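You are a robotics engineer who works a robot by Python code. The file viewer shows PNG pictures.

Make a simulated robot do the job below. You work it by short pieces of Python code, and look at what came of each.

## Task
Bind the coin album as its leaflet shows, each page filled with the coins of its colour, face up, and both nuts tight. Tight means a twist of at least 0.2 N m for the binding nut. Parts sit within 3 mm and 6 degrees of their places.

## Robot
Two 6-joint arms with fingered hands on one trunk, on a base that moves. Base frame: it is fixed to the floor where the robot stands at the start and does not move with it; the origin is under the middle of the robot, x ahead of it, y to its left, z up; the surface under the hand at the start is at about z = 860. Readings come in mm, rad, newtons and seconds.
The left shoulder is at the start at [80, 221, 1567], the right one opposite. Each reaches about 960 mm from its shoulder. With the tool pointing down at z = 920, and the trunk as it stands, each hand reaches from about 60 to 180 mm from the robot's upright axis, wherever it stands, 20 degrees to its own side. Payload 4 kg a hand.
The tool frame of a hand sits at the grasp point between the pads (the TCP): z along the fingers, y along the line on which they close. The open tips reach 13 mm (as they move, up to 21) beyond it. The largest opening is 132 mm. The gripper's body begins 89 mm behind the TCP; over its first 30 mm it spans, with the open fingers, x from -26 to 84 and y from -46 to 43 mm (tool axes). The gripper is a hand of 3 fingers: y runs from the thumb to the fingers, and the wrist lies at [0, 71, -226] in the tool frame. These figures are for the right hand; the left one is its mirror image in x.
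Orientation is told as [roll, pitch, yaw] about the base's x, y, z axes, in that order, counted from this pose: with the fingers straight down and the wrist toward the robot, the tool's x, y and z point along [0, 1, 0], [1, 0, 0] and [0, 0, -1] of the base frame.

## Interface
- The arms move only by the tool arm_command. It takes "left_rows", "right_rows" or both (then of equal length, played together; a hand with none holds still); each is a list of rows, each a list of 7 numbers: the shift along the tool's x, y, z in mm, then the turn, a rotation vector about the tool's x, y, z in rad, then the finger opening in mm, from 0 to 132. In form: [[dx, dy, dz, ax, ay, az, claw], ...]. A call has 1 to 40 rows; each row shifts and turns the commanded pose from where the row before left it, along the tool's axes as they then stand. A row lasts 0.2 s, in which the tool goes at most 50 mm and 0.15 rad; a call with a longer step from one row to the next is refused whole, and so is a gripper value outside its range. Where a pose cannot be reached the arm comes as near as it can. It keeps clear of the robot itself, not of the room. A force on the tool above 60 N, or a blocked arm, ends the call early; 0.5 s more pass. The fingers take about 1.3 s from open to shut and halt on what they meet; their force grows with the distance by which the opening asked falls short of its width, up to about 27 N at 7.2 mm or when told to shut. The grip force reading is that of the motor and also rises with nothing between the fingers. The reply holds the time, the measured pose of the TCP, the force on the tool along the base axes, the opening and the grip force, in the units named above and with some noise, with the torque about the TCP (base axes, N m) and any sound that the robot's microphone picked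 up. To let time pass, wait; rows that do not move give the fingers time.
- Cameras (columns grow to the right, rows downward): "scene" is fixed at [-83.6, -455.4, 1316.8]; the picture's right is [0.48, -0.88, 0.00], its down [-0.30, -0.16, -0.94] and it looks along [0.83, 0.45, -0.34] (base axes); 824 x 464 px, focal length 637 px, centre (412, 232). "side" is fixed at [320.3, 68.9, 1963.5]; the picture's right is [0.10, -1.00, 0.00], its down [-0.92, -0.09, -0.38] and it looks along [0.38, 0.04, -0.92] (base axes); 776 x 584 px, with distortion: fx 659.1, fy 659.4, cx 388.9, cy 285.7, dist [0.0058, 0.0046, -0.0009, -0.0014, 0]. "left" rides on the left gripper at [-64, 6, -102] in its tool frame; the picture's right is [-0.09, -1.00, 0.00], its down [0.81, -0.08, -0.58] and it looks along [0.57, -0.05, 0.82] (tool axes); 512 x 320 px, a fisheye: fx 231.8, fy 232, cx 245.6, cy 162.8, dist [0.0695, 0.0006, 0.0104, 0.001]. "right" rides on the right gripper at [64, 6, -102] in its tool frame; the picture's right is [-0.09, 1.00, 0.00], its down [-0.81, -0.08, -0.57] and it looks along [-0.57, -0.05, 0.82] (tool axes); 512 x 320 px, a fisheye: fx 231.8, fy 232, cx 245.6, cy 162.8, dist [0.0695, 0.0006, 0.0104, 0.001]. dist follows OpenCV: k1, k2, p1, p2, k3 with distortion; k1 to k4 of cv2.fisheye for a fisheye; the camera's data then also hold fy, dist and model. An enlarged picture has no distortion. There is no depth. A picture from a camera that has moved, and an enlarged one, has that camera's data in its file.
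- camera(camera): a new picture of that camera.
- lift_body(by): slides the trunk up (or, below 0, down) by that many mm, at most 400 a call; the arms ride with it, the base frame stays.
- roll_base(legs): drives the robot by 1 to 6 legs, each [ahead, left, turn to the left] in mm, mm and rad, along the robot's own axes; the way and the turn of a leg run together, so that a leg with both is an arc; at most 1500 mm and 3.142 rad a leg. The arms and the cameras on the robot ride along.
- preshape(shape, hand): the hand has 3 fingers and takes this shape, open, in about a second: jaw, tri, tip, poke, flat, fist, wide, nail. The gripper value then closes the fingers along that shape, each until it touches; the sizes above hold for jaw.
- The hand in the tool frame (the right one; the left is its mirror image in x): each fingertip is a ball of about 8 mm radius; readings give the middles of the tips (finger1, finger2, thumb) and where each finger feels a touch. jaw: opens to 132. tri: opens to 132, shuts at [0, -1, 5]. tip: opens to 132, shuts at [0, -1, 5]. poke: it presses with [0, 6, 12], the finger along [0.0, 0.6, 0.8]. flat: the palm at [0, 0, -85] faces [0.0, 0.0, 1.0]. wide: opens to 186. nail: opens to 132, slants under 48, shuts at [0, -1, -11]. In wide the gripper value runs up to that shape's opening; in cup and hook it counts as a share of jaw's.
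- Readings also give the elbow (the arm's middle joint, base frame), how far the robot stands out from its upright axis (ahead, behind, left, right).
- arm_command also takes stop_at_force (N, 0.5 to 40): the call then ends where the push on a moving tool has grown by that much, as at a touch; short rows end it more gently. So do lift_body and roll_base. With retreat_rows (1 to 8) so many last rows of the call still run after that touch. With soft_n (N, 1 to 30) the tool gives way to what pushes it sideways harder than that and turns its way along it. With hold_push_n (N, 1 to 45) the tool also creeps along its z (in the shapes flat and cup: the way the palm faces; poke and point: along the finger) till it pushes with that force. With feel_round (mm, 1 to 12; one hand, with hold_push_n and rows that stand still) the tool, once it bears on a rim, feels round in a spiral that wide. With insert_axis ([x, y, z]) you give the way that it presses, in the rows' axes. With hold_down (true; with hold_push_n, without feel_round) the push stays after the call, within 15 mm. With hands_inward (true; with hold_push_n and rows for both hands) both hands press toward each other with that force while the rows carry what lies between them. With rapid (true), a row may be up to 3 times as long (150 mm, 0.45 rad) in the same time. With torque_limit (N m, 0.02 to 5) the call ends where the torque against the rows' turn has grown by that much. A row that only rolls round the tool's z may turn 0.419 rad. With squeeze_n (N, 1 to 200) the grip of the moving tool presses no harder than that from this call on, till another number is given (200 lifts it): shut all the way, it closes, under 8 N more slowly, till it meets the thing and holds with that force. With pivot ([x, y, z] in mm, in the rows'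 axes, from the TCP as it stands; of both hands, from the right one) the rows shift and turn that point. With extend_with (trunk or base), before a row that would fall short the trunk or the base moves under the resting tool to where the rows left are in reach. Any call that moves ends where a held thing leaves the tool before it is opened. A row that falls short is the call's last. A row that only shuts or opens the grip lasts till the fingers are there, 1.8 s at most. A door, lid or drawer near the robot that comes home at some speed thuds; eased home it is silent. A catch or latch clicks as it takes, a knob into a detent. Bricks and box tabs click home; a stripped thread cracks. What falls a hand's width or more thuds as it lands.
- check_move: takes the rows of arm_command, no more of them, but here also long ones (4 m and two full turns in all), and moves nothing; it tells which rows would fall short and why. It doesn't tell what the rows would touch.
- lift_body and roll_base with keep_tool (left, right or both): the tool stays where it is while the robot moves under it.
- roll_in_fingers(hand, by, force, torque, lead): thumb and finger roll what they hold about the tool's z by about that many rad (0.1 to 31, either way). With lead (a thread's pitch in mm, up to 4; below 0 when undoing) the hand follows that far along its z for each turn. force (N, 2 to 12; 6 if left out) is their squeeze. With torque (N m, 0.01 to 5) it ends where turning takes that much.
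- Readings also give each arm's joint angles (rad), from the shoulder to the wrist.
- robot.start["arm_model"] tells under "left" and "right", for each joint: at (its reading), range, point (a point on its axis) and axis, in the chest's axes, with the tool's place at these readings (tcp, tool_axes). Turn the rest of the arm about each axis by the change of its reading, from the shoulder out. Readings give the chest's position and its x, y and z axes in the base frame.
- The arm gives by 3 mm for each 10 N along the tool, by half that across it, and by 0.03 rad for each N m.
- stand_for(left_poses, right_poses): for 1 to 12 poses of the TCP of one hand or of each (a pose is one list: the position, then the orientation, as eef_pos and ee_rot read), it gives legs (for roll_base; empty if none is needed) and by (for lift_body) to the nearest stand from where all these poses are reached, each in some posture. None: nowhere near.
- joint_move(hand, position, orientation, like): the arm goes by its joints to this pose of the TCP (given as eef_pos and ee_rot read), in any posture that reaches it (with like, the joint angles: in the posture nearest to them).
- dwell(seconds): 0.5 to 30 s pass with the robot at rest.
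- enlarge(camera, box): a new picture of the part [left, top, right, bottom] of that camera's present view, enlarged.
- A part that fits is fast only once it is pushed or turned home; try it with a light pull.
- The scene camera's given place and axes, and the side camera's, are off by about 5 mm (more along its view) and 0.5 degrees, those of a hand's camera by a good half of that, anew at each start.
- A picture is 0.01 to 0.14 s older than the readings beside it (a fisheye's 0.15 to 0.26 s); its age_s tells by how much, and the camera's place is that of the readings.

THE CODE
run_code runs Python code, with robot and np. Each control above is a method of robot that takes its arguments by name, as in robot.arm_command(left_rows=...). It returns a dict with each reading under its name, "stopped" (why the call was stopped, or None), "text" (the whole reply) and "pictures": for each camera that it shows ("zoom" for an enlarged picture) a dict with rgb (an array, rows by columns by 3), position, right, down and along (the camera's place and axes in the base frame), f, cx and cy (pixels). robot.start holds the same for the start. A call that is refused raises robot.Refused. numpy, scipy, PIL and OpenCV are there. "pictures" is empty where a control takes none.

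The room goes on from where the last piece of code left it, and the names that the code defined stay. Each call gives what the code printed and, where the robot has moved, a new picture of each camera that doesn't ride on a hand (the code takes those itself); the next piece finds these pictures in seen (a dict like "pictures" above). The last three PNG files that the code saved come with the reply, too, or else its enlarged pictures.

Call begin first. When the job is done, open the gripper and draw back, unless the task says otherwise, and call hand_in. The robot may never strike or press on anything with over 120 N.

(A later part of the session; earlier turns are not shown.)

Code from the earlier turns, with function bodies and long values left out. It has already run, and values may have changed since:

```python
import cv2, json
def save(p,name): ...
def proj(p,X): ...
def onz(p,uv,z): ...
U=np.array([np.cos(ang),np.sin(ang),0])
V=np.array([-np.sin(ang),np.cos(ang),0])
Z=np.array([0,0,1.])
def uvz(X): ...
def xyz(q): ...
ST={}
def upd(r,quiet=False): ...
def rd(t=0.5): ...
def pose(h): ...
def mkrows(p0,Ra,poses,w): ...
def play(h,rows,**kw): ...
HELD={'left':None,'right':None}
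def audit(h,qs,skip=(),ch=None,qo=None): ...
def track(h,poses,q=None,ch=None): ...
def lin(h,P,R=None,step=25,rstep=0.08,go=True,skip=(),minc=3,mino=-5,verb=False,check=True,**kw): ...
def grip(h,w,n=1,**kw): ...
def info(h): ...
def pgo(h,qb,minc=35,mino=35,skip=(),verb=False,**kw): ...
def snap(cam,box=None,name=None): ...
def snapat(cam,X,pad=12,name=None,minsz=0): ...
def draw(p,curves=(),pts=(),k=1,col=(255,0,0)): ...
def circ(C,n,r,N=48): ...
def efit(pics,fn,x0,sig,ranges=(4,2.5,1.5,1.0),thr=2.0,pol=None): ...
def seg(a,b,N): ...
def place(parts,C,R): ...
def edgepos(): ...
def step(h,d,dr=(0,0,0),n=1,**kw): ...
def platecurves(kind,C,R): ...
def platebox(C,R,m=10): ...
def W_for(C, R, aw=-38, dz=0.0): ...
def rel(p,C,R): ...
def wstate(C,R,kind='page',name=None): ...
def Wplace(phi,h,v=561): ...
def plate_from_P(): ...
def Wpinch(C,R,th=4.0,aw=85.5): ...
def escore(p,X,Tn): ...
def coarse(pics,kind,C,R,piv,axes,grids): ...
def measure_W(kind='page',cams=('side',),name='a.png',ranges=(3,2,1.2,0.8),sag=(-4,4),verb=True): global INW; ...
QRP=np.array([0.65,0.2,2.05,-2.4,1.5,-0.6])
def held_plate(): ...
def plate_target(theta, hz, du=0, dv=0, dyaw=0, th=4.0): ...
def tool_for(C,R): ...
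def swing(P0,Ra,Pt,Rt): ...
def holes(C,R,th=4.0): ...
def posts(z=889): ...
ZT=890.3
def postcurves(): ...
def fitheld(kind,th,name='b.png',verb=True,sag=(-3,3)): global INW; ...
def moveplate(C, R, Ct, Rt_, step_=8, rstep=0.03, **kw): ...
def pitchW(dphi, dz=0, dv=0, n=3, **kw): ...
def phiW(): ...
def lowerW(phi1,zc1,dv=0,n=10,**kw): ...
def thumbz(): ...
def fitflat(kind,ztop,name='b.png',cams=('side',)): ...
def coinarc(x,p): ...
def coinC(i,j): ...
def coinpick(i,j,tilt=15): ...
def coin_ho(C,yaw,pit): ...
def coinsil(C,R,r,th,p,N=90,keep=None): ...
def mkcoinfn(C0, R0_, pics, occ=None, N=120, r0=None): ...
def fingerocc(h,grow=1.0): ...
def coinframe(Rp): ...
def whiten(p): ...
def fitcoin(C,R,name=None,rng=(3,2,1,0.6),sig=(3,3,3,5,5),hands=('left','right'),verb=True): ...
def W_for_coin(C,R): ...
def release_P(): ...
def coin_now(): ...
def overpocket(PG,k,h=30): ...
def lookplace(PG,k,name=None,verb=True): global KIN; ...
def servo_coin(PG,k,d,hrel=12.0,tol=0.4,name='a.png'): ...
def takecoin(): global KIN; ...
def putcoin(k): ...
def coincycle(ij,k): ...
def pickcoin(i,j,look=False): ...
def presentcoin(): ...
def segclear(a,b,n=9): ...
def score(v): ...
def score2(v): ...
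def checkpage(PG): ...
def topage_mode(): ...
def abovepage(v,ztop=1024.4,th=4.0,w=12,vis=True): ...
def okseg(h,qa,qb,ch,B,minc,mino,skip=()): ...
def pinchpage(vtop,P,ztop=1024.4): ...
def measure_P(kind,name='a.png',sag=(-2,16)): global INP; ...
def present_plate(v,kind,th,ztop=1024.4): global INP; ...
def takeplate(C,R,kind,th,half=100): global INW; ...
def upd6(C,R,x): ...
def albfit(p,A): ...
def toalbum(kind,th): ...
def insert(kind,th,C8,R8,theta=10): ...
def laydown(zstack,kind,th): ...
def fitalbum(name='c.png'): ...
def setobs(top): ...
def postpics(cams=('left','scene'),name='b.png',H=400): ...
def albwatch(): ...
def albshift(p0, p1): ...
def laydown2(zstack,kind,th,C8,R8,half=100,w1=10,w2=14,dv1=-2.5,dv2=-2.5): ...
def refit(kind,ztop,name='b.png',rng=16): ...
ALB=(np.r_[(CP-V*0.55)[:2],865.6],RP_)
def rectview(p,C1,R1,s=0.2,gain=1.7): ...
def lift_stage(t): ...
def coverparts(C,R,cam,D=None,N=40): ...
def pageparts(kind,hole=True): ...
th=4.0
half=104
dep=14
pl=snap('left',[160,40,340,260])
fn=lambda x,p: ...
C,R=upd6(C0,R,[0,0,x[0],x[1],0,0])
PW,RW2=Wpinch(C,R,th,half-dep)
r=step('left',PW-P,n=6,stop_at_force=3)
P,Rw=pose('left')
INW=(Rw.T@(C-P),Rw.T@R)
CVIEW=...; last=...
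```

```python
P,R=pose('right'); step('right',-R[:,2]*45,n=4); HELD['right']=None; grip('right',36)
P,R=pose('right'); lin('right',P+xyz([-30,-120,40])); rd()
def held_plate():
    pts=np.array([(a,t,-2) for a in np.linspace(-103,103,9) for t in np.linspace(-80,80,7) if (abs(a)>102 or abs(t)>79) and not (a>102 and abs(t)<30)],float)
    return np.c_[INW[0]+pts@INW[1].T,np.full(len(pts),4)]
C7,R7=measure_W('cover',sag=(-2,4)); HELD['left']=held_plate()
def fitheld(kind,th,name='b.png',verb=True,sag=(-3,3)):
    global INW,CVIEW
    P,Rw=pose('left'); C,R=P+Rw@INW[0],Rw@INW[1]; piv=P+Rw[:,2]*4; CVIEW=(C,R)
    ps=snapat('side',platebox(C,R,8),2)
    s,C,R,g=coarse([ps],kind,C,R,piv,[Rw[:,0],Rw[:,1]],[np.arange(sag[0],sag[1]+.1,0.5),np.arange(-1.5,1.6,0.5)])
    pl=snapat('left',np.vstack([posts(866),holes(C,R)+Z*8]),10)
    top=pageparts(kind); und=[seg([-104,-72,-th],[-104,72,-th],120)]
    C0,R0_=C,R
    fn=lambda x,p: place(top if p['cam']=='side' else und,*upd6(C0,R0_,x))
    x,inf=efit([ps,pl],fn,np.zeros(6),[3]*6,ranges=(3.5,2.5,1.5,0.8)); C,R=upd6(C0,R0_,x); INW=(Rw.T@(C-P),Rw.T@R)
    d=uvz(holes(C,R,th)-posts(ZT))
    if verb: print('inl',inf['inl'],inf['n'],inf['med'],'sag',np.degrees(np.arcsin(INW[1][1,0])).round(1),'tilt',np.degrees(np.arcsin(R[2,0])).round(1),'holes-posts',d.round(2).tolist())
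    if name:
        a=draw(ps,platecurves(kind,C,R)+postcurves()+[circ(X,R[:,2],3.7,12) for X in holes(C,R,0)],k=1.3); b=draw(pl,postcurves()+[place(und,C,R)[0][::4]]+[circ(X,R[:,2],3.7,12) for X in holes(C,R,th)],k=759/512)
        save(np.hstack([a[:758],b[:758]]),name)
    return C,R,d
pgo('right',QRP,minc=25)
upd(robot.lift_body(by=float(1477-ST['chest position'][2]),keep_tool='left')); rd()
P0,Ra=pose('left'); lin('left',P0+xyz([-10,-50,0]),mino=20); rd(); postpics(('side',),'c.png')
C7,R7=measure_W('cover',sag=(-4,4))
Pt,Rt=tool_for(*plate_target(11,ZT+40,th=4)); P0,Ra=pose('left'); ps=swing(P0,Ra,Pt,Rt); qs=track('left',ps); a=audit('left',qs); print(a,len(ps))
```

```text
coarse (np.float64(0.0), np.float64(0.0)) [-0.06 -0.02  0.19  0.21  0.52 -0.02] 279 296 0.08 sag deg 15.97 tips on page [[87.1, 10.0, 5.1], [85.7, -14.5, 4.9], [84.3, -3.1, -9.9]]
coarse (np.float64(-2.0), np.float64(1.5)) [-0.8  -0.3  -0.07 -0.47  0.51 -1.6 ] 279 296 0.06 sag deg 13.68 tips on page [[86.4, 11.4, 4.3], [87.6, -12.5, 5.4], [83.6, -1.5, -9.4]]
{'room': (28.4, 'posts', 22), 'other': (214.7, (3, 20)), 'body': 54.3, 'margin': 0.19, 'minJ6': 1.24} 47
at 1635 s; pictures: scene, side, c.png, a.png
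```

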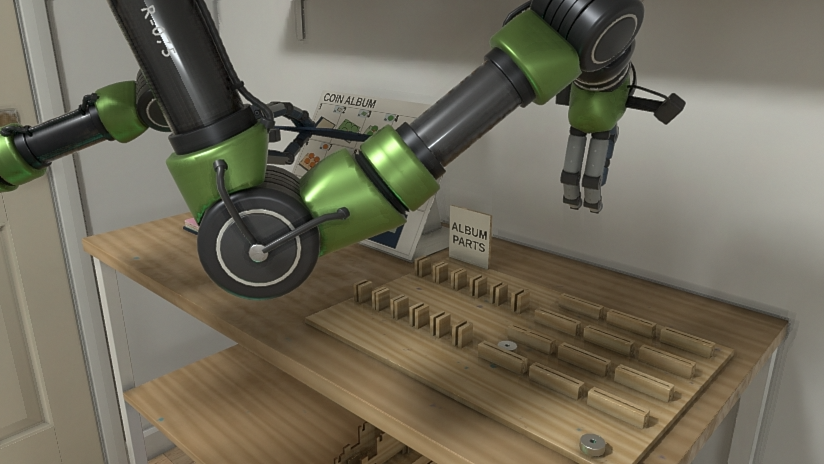

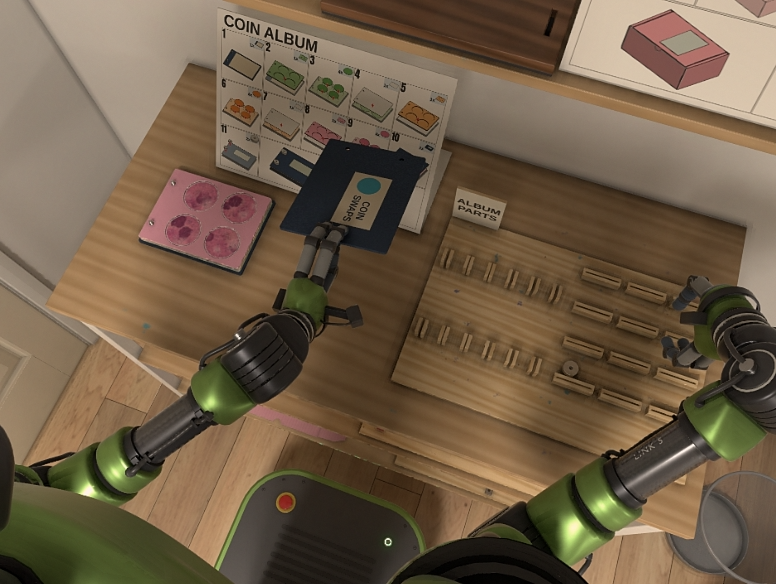

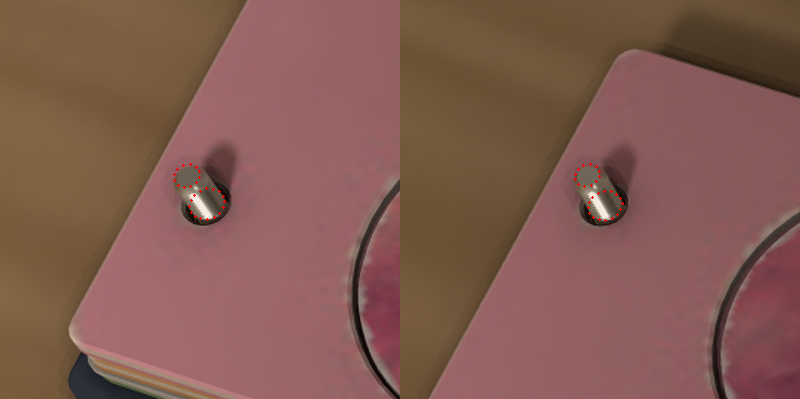

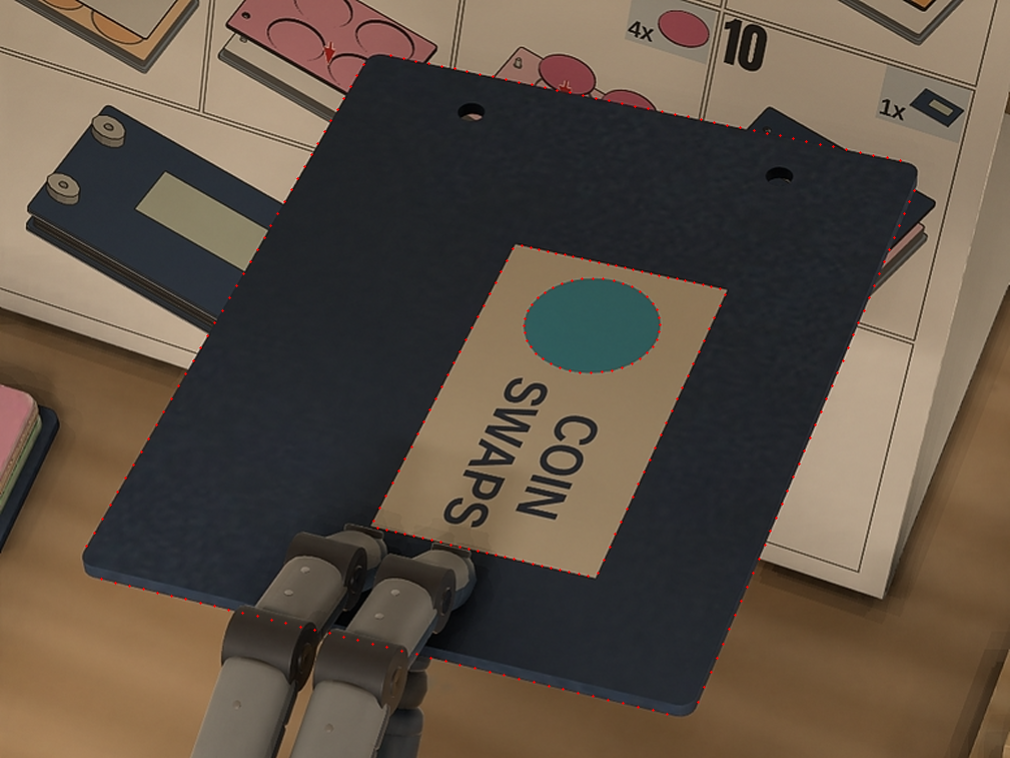

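```python
ALB=(ALB[0]-U*0.2,ALB[1])
r=play('left',mkrows(P0,Ra,ps,0)); assert not r['stopped']; rd(1.0)
C8,R8,d=fitheld('cover',4.0,sag=(-6,5)); info('left')
```

```text
inl 402 416 0.08 sag 13.8 tilt 11.4 holes-posts [[5.21, -0.51, 39.06], [5.21, -0.93, 39.32]]
left uvz [734.37 582.54 966.2 ] z [0.01 1.   0.04] y [-0.01 -0.04  1.  ] q [-0.34  0.39  0.94 -0.86 -1.67  1.97] w 0.3 gf 27.4 F [-0.11, -0.02, 0.08] [('left_touch', [[-10.7, 1.3, 4.1], [12.2, 2.1, 2.8], [0.2, -3.2, 4.9]])]
at 1646 s; pictures: scene, side, b.png
```

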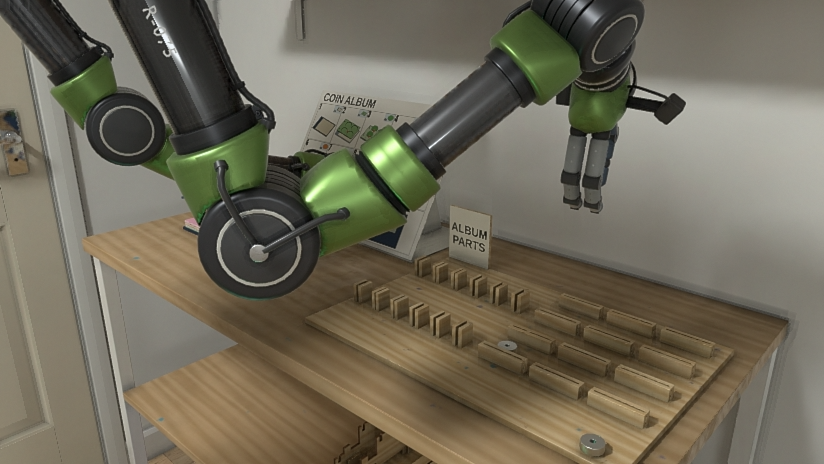

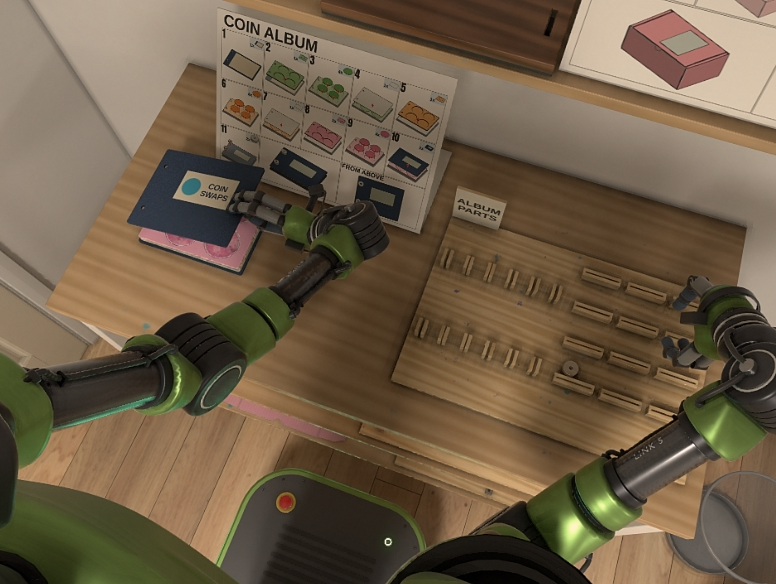

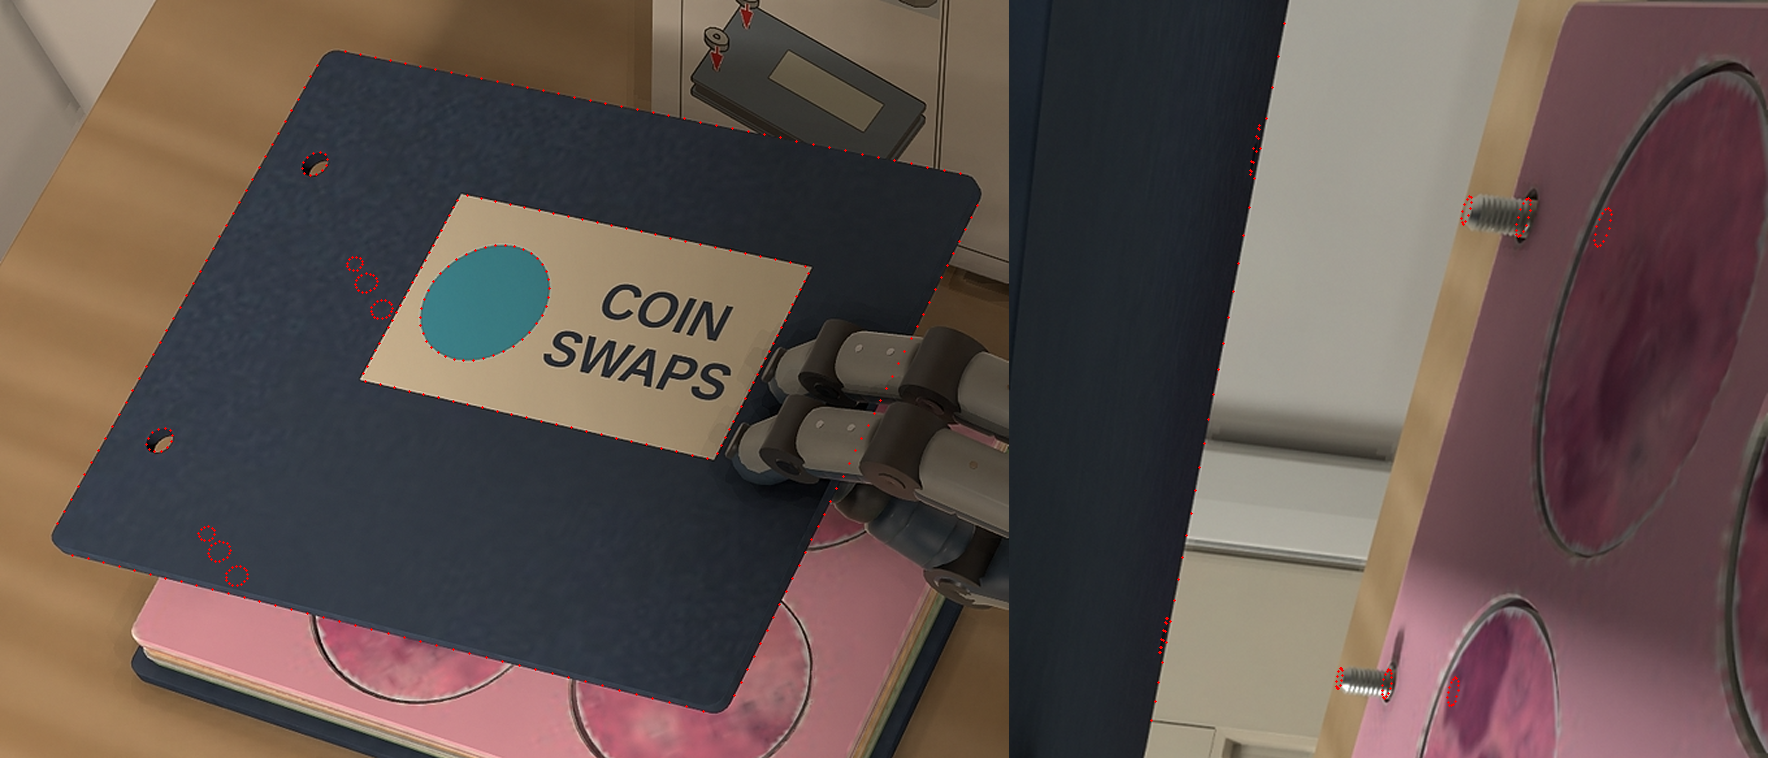

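```python
C8,R8,d=insert('cover',4.0,C8,R8,theta=10.5); info('left')
```

```text
inl 389 416 0.07 sag 14.1 tilt 10.9 holes-posts [[0.24, -1.07, 9.58], [0.24, -1.57, 9.58]]
inl 389 416 0.11 sag 13.9 tilt 10.2 holes-posts [[0.07, 0.21, 1.45], [0.07, 0.55, 1.47]]
inl 391 416 0.08 sag 14.0 tilt 10.2 holes-posts [[0.61, -0.18, 2.8], [0.61, 0.16, 2.82]]
inl 391 416 0.12 sag 13.9 tilt 10.2 holes-posts [[0.49, 0.07, 2.04], [0.49, 0.35, 2.07]]
inl 390 416 0.1 sag 14.1 tilt 10.3 holes-posts [[-0.01, -0.69, 3.65], [-0.01, -0.45, 3.72]]
inl 376 416 0.09 sag 14.1 tilt 10.3 holes-posts [[-0.41, -0.04, -3.08], [-0.42, 0.18, -3.03]]
inl 374 416 0.1 sag 14.1 tilt 11.4 holes-posts [[0.22, -0.55, -5.6], [0.22, -0.8, -5.71]]
pinch height 60.0 phi -2.7179594618740754
left uvz [730.2  581.06 921.3 ] z [0.   1.   0.05] y [-0.01 -0.05  1.  ] q [-0.34  0.47  0.67 -0.85 -1.55  2.12] w 0.4 gf 27.4 F [0.13, 0.3, 0.12] [('left_touch', [[-11.1, 2.5, 4.0], [12.5, 1.7, 3.6], [-0.2, -2.3, 4.9]])]
at 1656 s; pictures: scene, side, a.png, b.png
```

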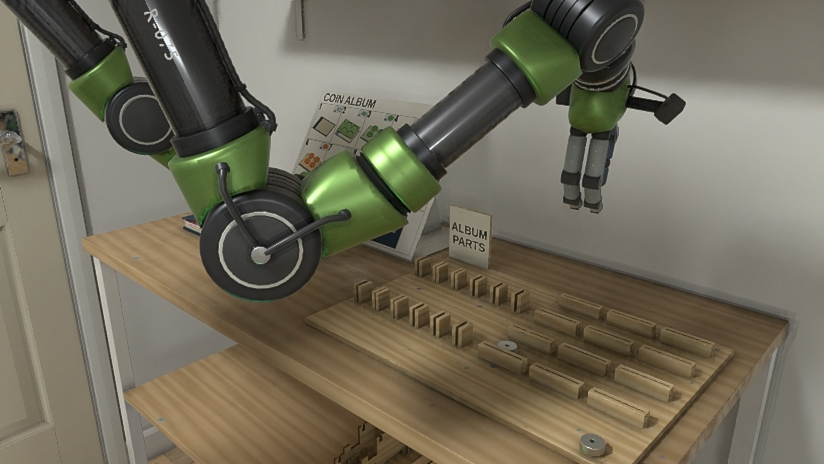

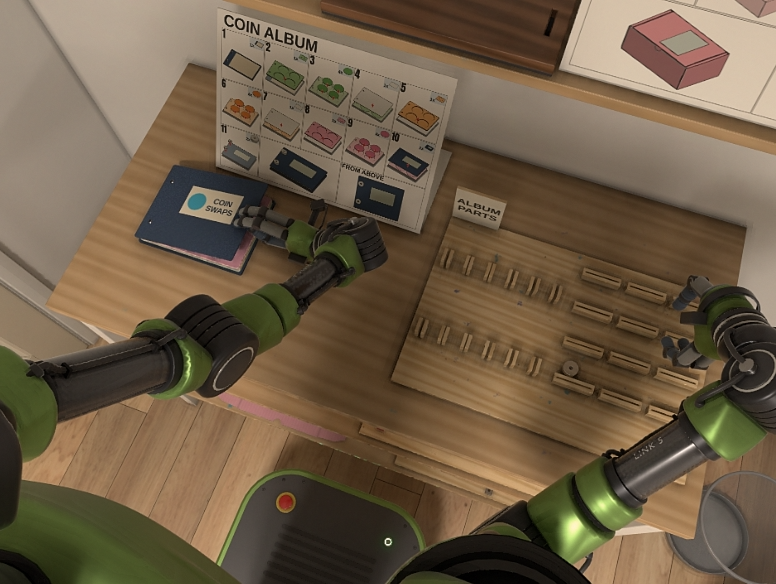

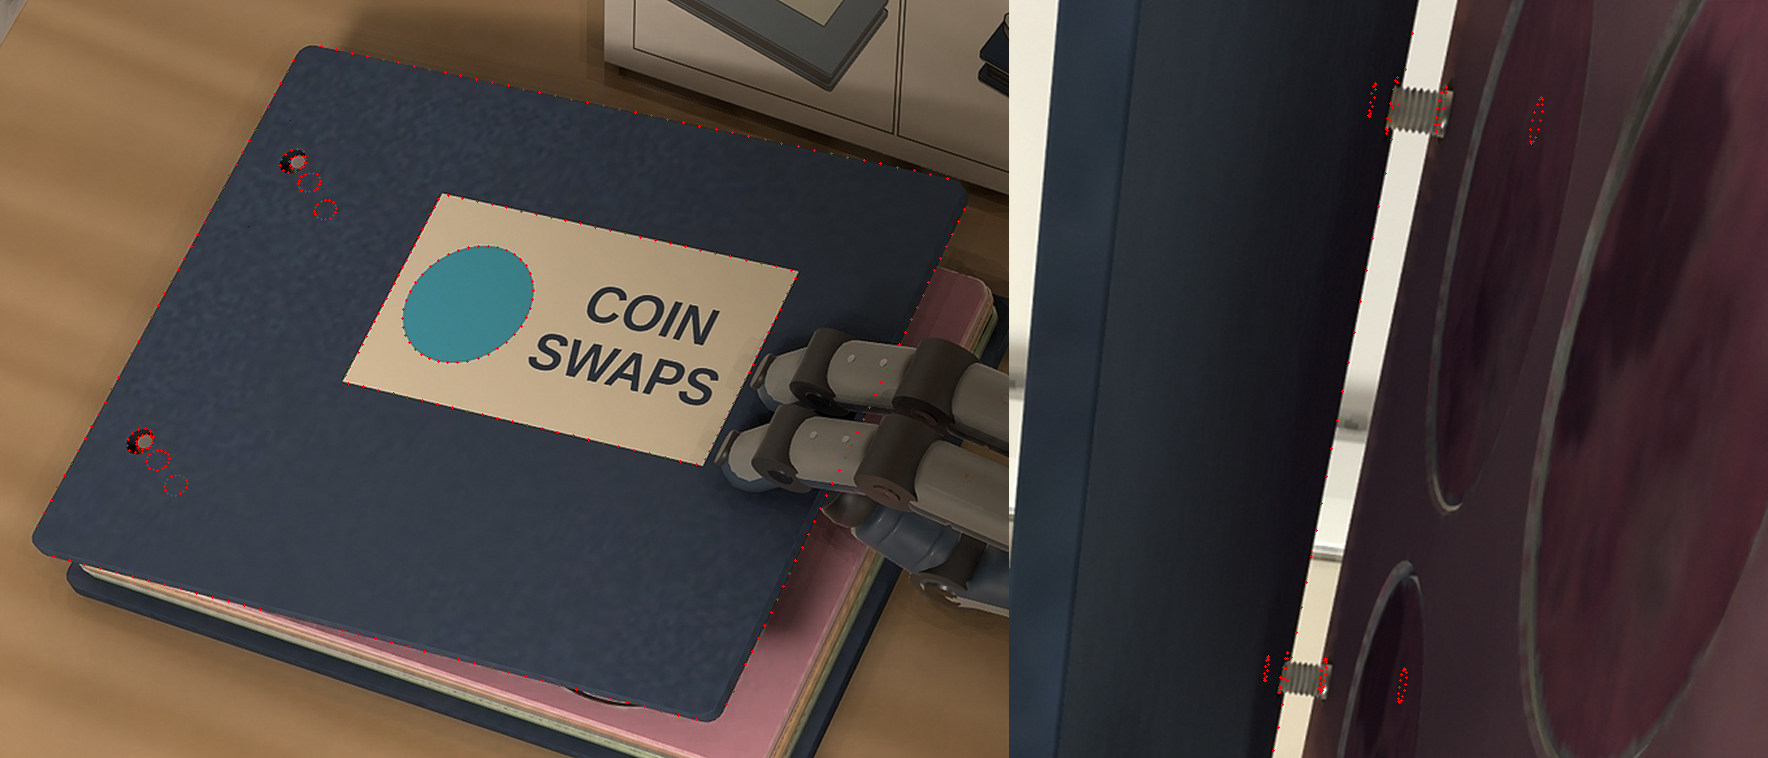

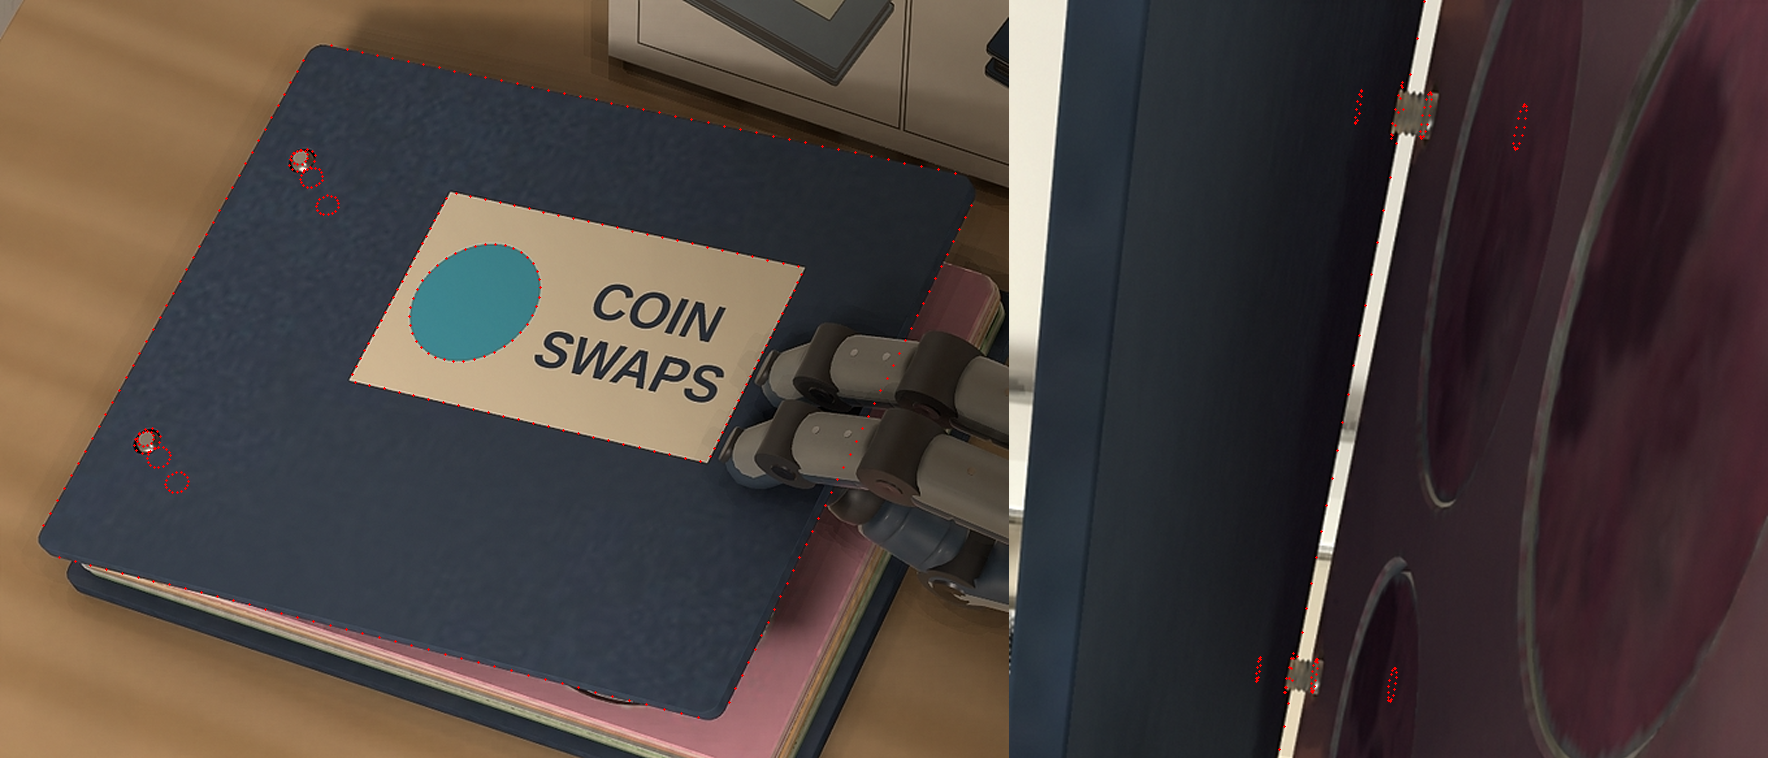

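```python
HELD['left']=None
def albwatch():
    Y=ALB[0]+ALB[1]@np.array([103.5,-80.6,0])
    return snapat('side',np.array([Y+xyz([-25,25,0]),Y+xyz([-25,-25,0]),Y+xyz([15,25,0]),Y+xyz([15,-25,0])]),1)
def albshift(p0,p1):
    Y=ALB[0]+ALB[1]@np.array([103.5,-80.6,0])-Z*4; c=proj(p0,Y[None])[0]
    m=lambda p: cv2.GaussianBlur((p['rgb'][...,2].astype(np.float32)-p['rgb'][...,0]>-5).astype(np.float32)*(p['rgb'].max(2)<75),(0,0),1.5)
    a,b=m(p0),m(p1); x0,y0=int(c[0])-55,int(c[1])-30; T=a[y0:y0+70,x0:x0+95]
    r=cv2.matchTemplate(b,T,cv2.TM_SQDIFF); j,i=np.unravel_index(r.argmin(),r.shape)
    return uvz(onz(p0,c+[i-x0,j-y0],Y[2])-onz(p0,c,Y[2]))[:2].round(1)
p0=albwatch(); save(p0['rgb'],'c.png')
r=pitchW(1.0,-3.0,0,stop_at_force=3); rd(); print(r['stopped'],albshift(p0,albwatch()),ST['left_mean force']); C8,R8,d=fitheld('cover',4.0,name=None)
for i in range(2):
    r=pitchW(3.5,-2.0,-0.4,stop_at_force=3); rd(); print(r['stopped'],'phi',phiW(),albshift(p0,albwatch()),ST['left_mean force']); C8,R8,d=fitheld('cover',4.0,sag=(-5,1))
info('left')
```

```text
None [0. 0.] [-0.11, -0.21, 0.33]
inl 375 416 0.1 sag 12.7 tilt 11.2 holes-posts [[-0.35, -0.83, -7.69], [-0.35, -0.74, -7.75]]
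None phi 1.8366110632470691 [0. 0.] [0.28, 0.04, 0.32]
inl 375 416 0.14 sag 8.7 tilt 10.6 holes-posts [[-0.08, -0.69, -8.64], [-0.08, -0.81, -8.56]]
None phi 5.4744610969272465 [0. 0.] [0.05, 0.06, -0.18]
inl 384 416 0.13 sag 4.3 tilt 9.7 holes-posts [[0.07, -0.1, -9.52], [0.07, -0.21, -9.48]]
left uvz [728.45 582.27 915.8 ] z [ 0.   1.  -0.1] y [-0.01  0.1   1.  ] q [-0.32  0.4   0.87 -0.73 -1.56  2.02] w 0.7 gf 27.5 F [0.05, 0.06, -0.18] [('left_touch', [[-11.5, 0.8, 3.5], [11.6, 1.3, 3.6], [0.0, -3.9, 4.1]])]
at 1661 s; pictures: scene, side, c.png, b.png
```

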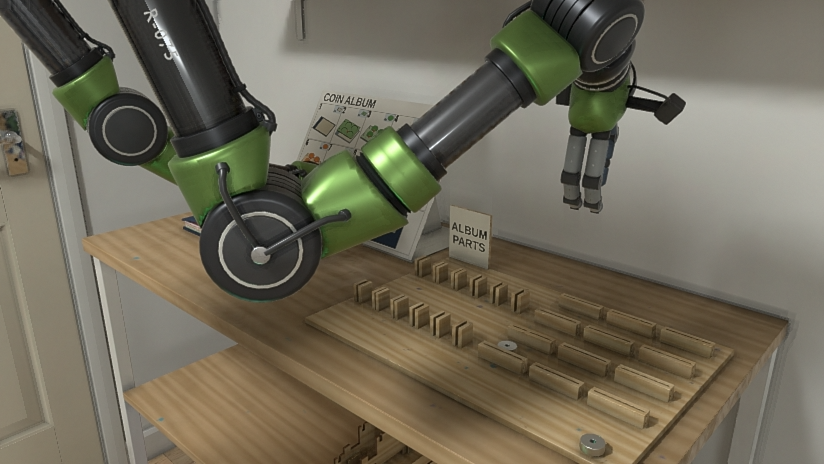

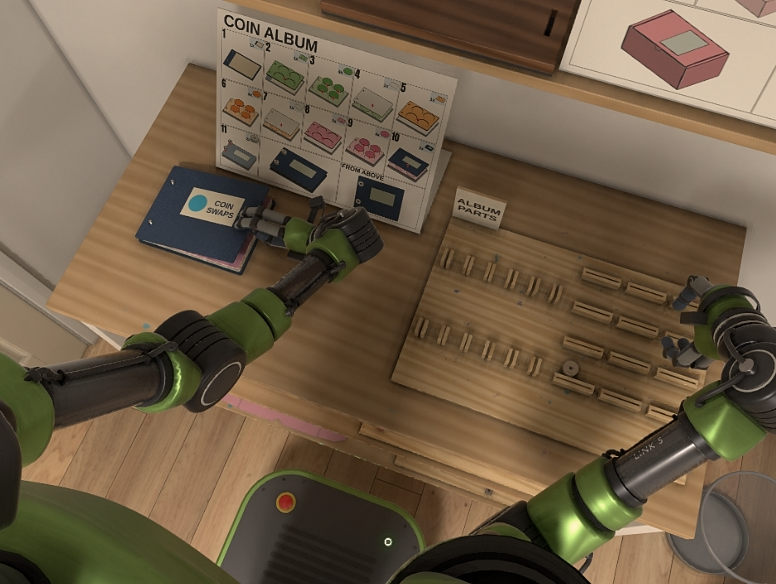

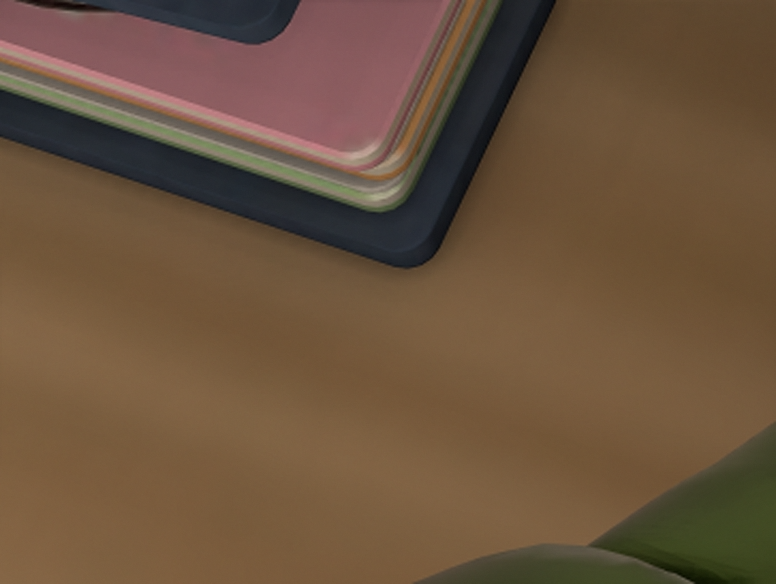

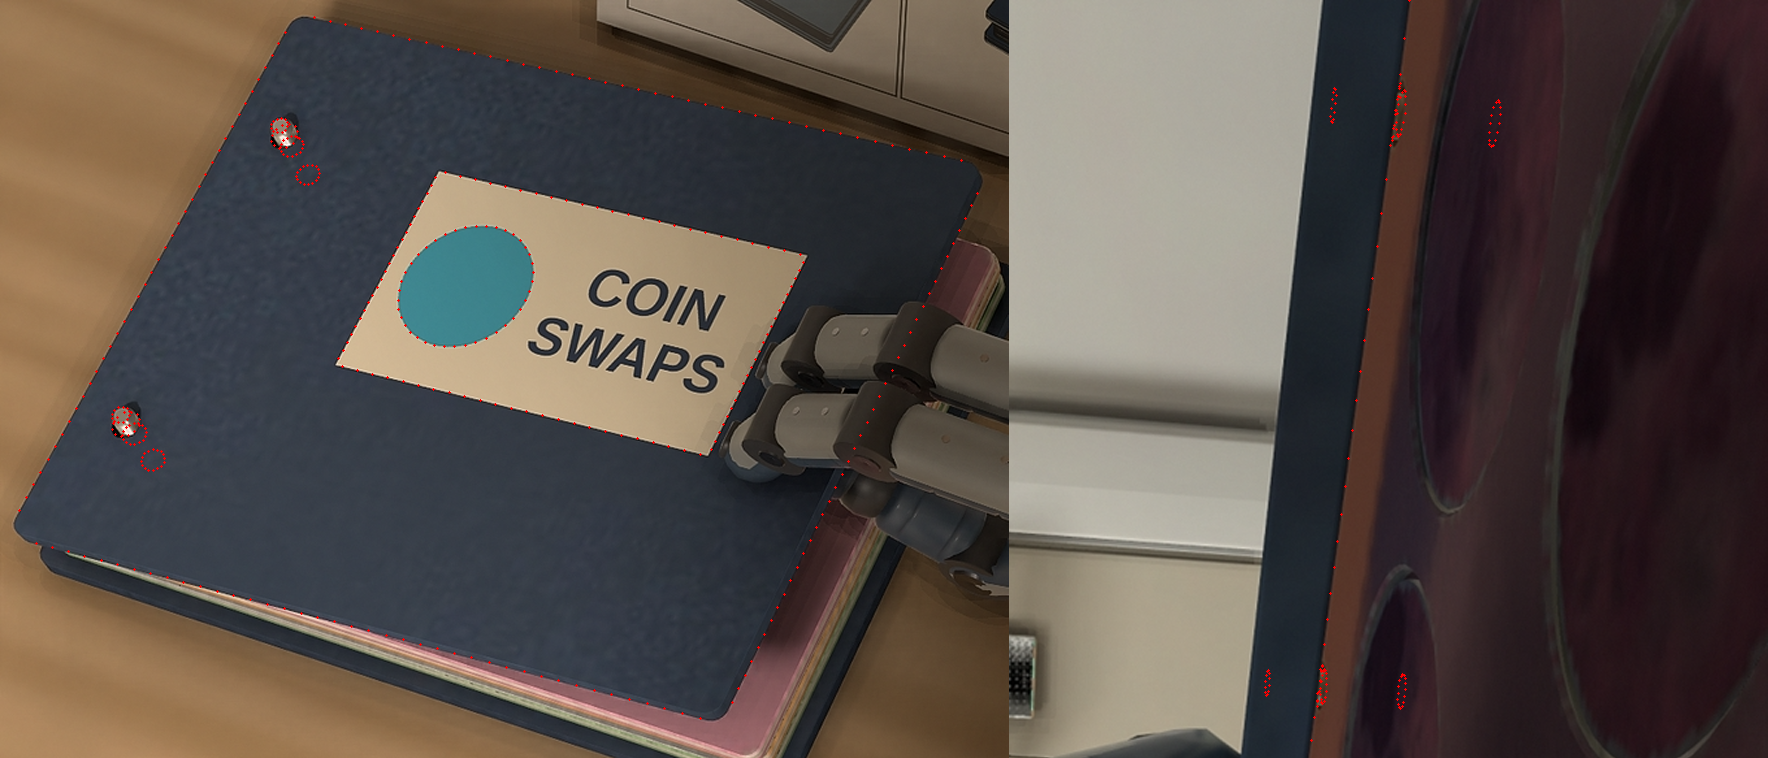

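```python
for s in (14,7,3,1.5):
    grip('left',0,n=3,squeeze_n=s); rd(); print(s,ST['left_gripper_force'],ST['left_width'],albshift(p0,albwatch()),ST['left_mean force'])
grip('left',12,n=2); rd(); print('open',ST['left_width'],albshift(p0,albwatch()),ST.get('left_touch'),thumbz()-878.9)
save(snap('left',[130,40,400,310])['rgb'],'a.png')
```

```text
14 14.5 0.0 [0. 0.] [-0.16, -0.34, -0.19]
7 6.9 0.0 [0. 0.] [-0.09, 0.1, 0.17]
3 2.7 0.0 [0. 0.] [-0.14, -0.58, 0.26]
1.5 1.9 0.0 [0. 0.] [-0.4, -0.83, -0.29]
open 11.6 [0. 0.] [None, None, [-0.2, -8.8, 4.2]] 20.222013789264338
at 1669 s; pictures: scene, side, a.png
```

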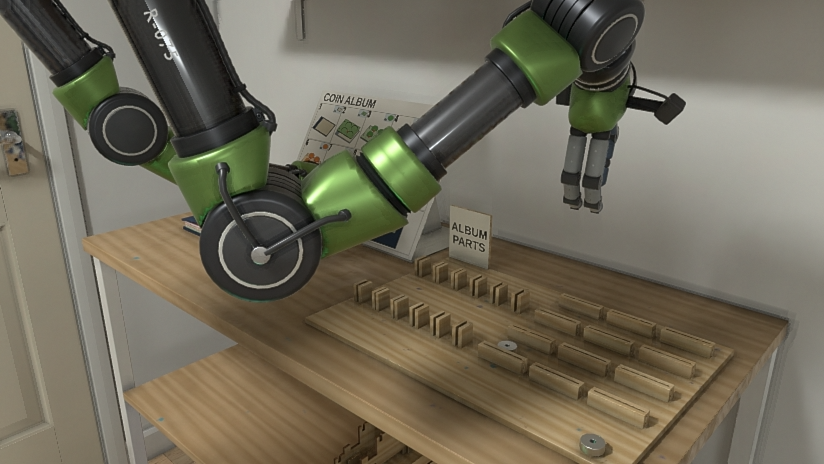

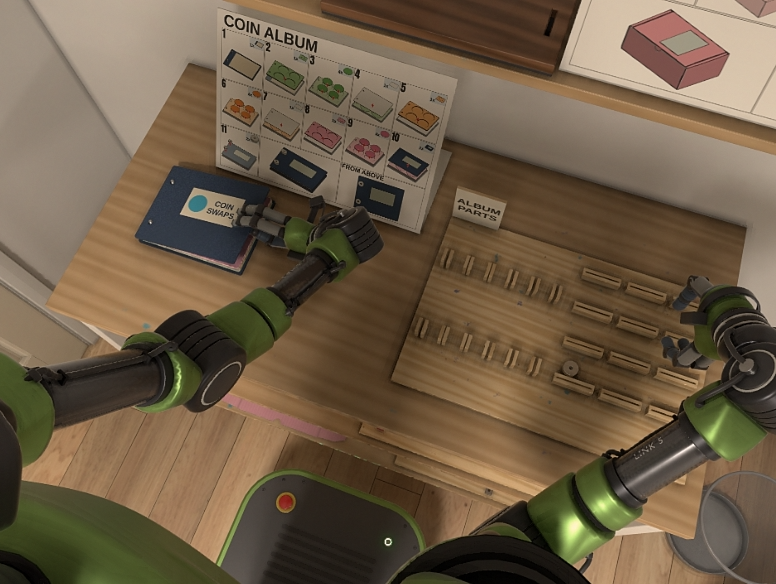

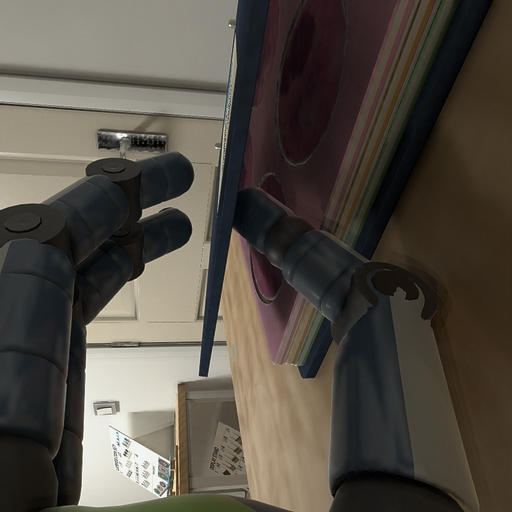

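```python
zs=878.9
def thumba():
    P,R=pose('left'); c=P+R@np.array(ST['left_fingertips'][2]); return np.r_[((c-ALB[0])@ALB[1])[:2],c[2]-zs].round(1)
print(thumba())
r=lowerW(18,zs+16,dv=-2.0,n=6,stop_at_force=3); assert not r['stopped']; rd(); print(thumba(),albshift(p0,albwatch()))
grip('left',16,n=1)
r=lowerW(34,zs+12.8,dv=-3.0,n=7,stop_at_force=3); assert not r['stopped']; rd(); print(thumba(),albshift(p0,albwatch()),ST['left_mean force']); a=snap('left',[130,40,400,310])['rgb']
t=thumba(); r=step('left',ALB[1][:,0]*(103-t[0]),n=6,stop_at_force=4); rd(); print(thumba(),albshift(p0,albwatch()),ST['left_mean force']); b=snap('left',[130,40,400,310])['rgb']
save(np.hstack([a,b]),'a.png')
```

```text
[81.9 -2.5 20.2]
[84.9 -2.3 15.8] [0. 0.]
[87.4 -0.8 14.4] [13.9 18.9] [-0.04, -0.25, -0.43]
[103.9  -1.3  15.3] [12.9 17.4] [-0.07, 0.25, 0.01]
at 1677 s; pictures: scene, side, a.png
```

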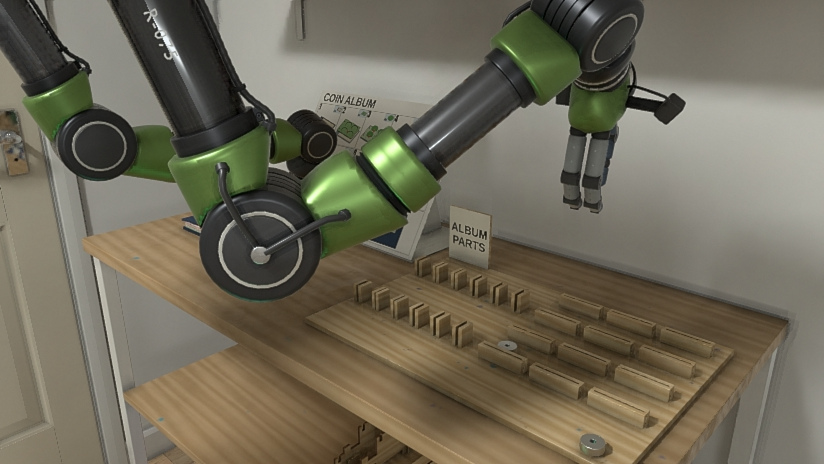

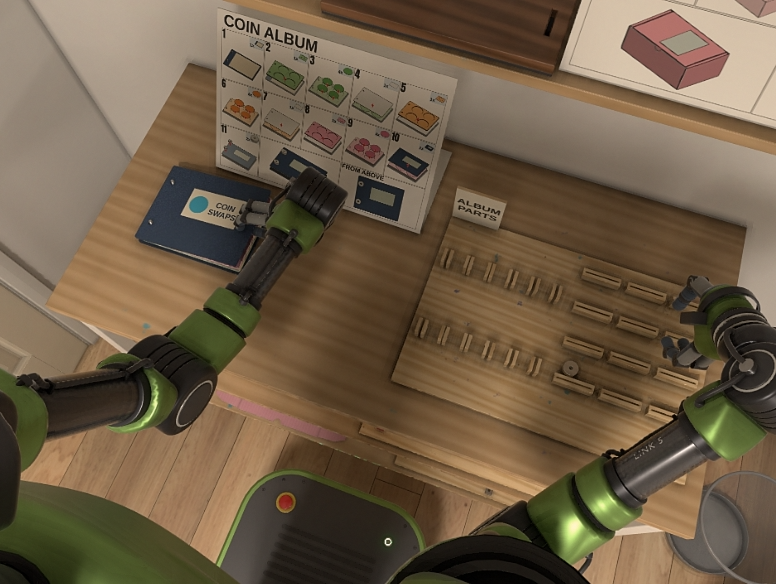

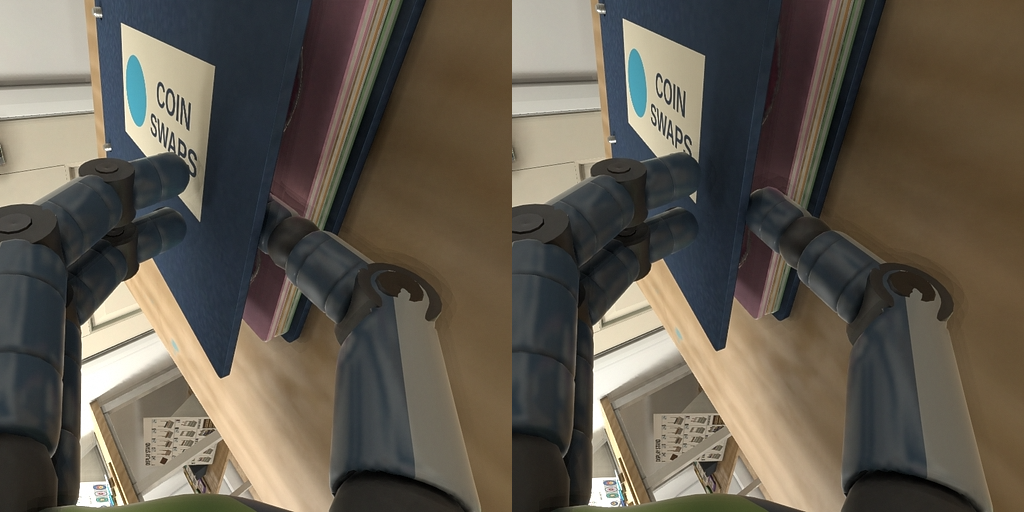

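```python
ims=[]
for (a_,h_) in [(105,11.8),(107.5,9.0),(110,6.0),(113,3.5),(122,3.5)]:
    t=thumba(); r=step('left',ALB[1][:,0]*(a_-t[0])+Z*(h_-t[2]),n=3,stop_at_force=3); rd(); print(thumba(),r['stopped'],ST['left_mean force'],ST.get('left_touch'),r.get('sound'))
    ims.append(snap('left',[150,60,350,260])['rgb'][::2,::2])
    if r['stopped']: break
save(np.hstack(ims),'a.png')
step('left',-V*15+Z*40,n=4); P,R=pose('left'); lin('left',P+xyz([-20,-80,80])); rd()
CVIEW=(ALB[0]+Z*17.3,ALB[1]); CV,RV=refit('cover',882.9,rng=5)
```

```text
[104.9  -1.3  12.4] None [-0.04, 0.18, -0.58] [None, None, [0.2, -9.2, 1.5]] None
[107.6  -1.7   7.7] None [0.07, 0.1, -0.03] [None, None, [0.3, -9.1, 3.5]] None
[110.7  -2.1   7.2] None [-0.03, -0.54, 0.32] [None, None, [-0.3, -14.1, 12.0]] None
[111.5  -3.1   3. ] None [-0.3, 0.43, -0.12] None None
[122.8  -2.    2.8] None [-0.02, -0.14, -0.21] None None
(np.float64(-0.5), np.float64(0.0), 0) [731.42 668.41 882.92] yaw 0.3591426147900387 277 296 0.24
at 1688 s; pictures: scene, side, a.png, b.png
```

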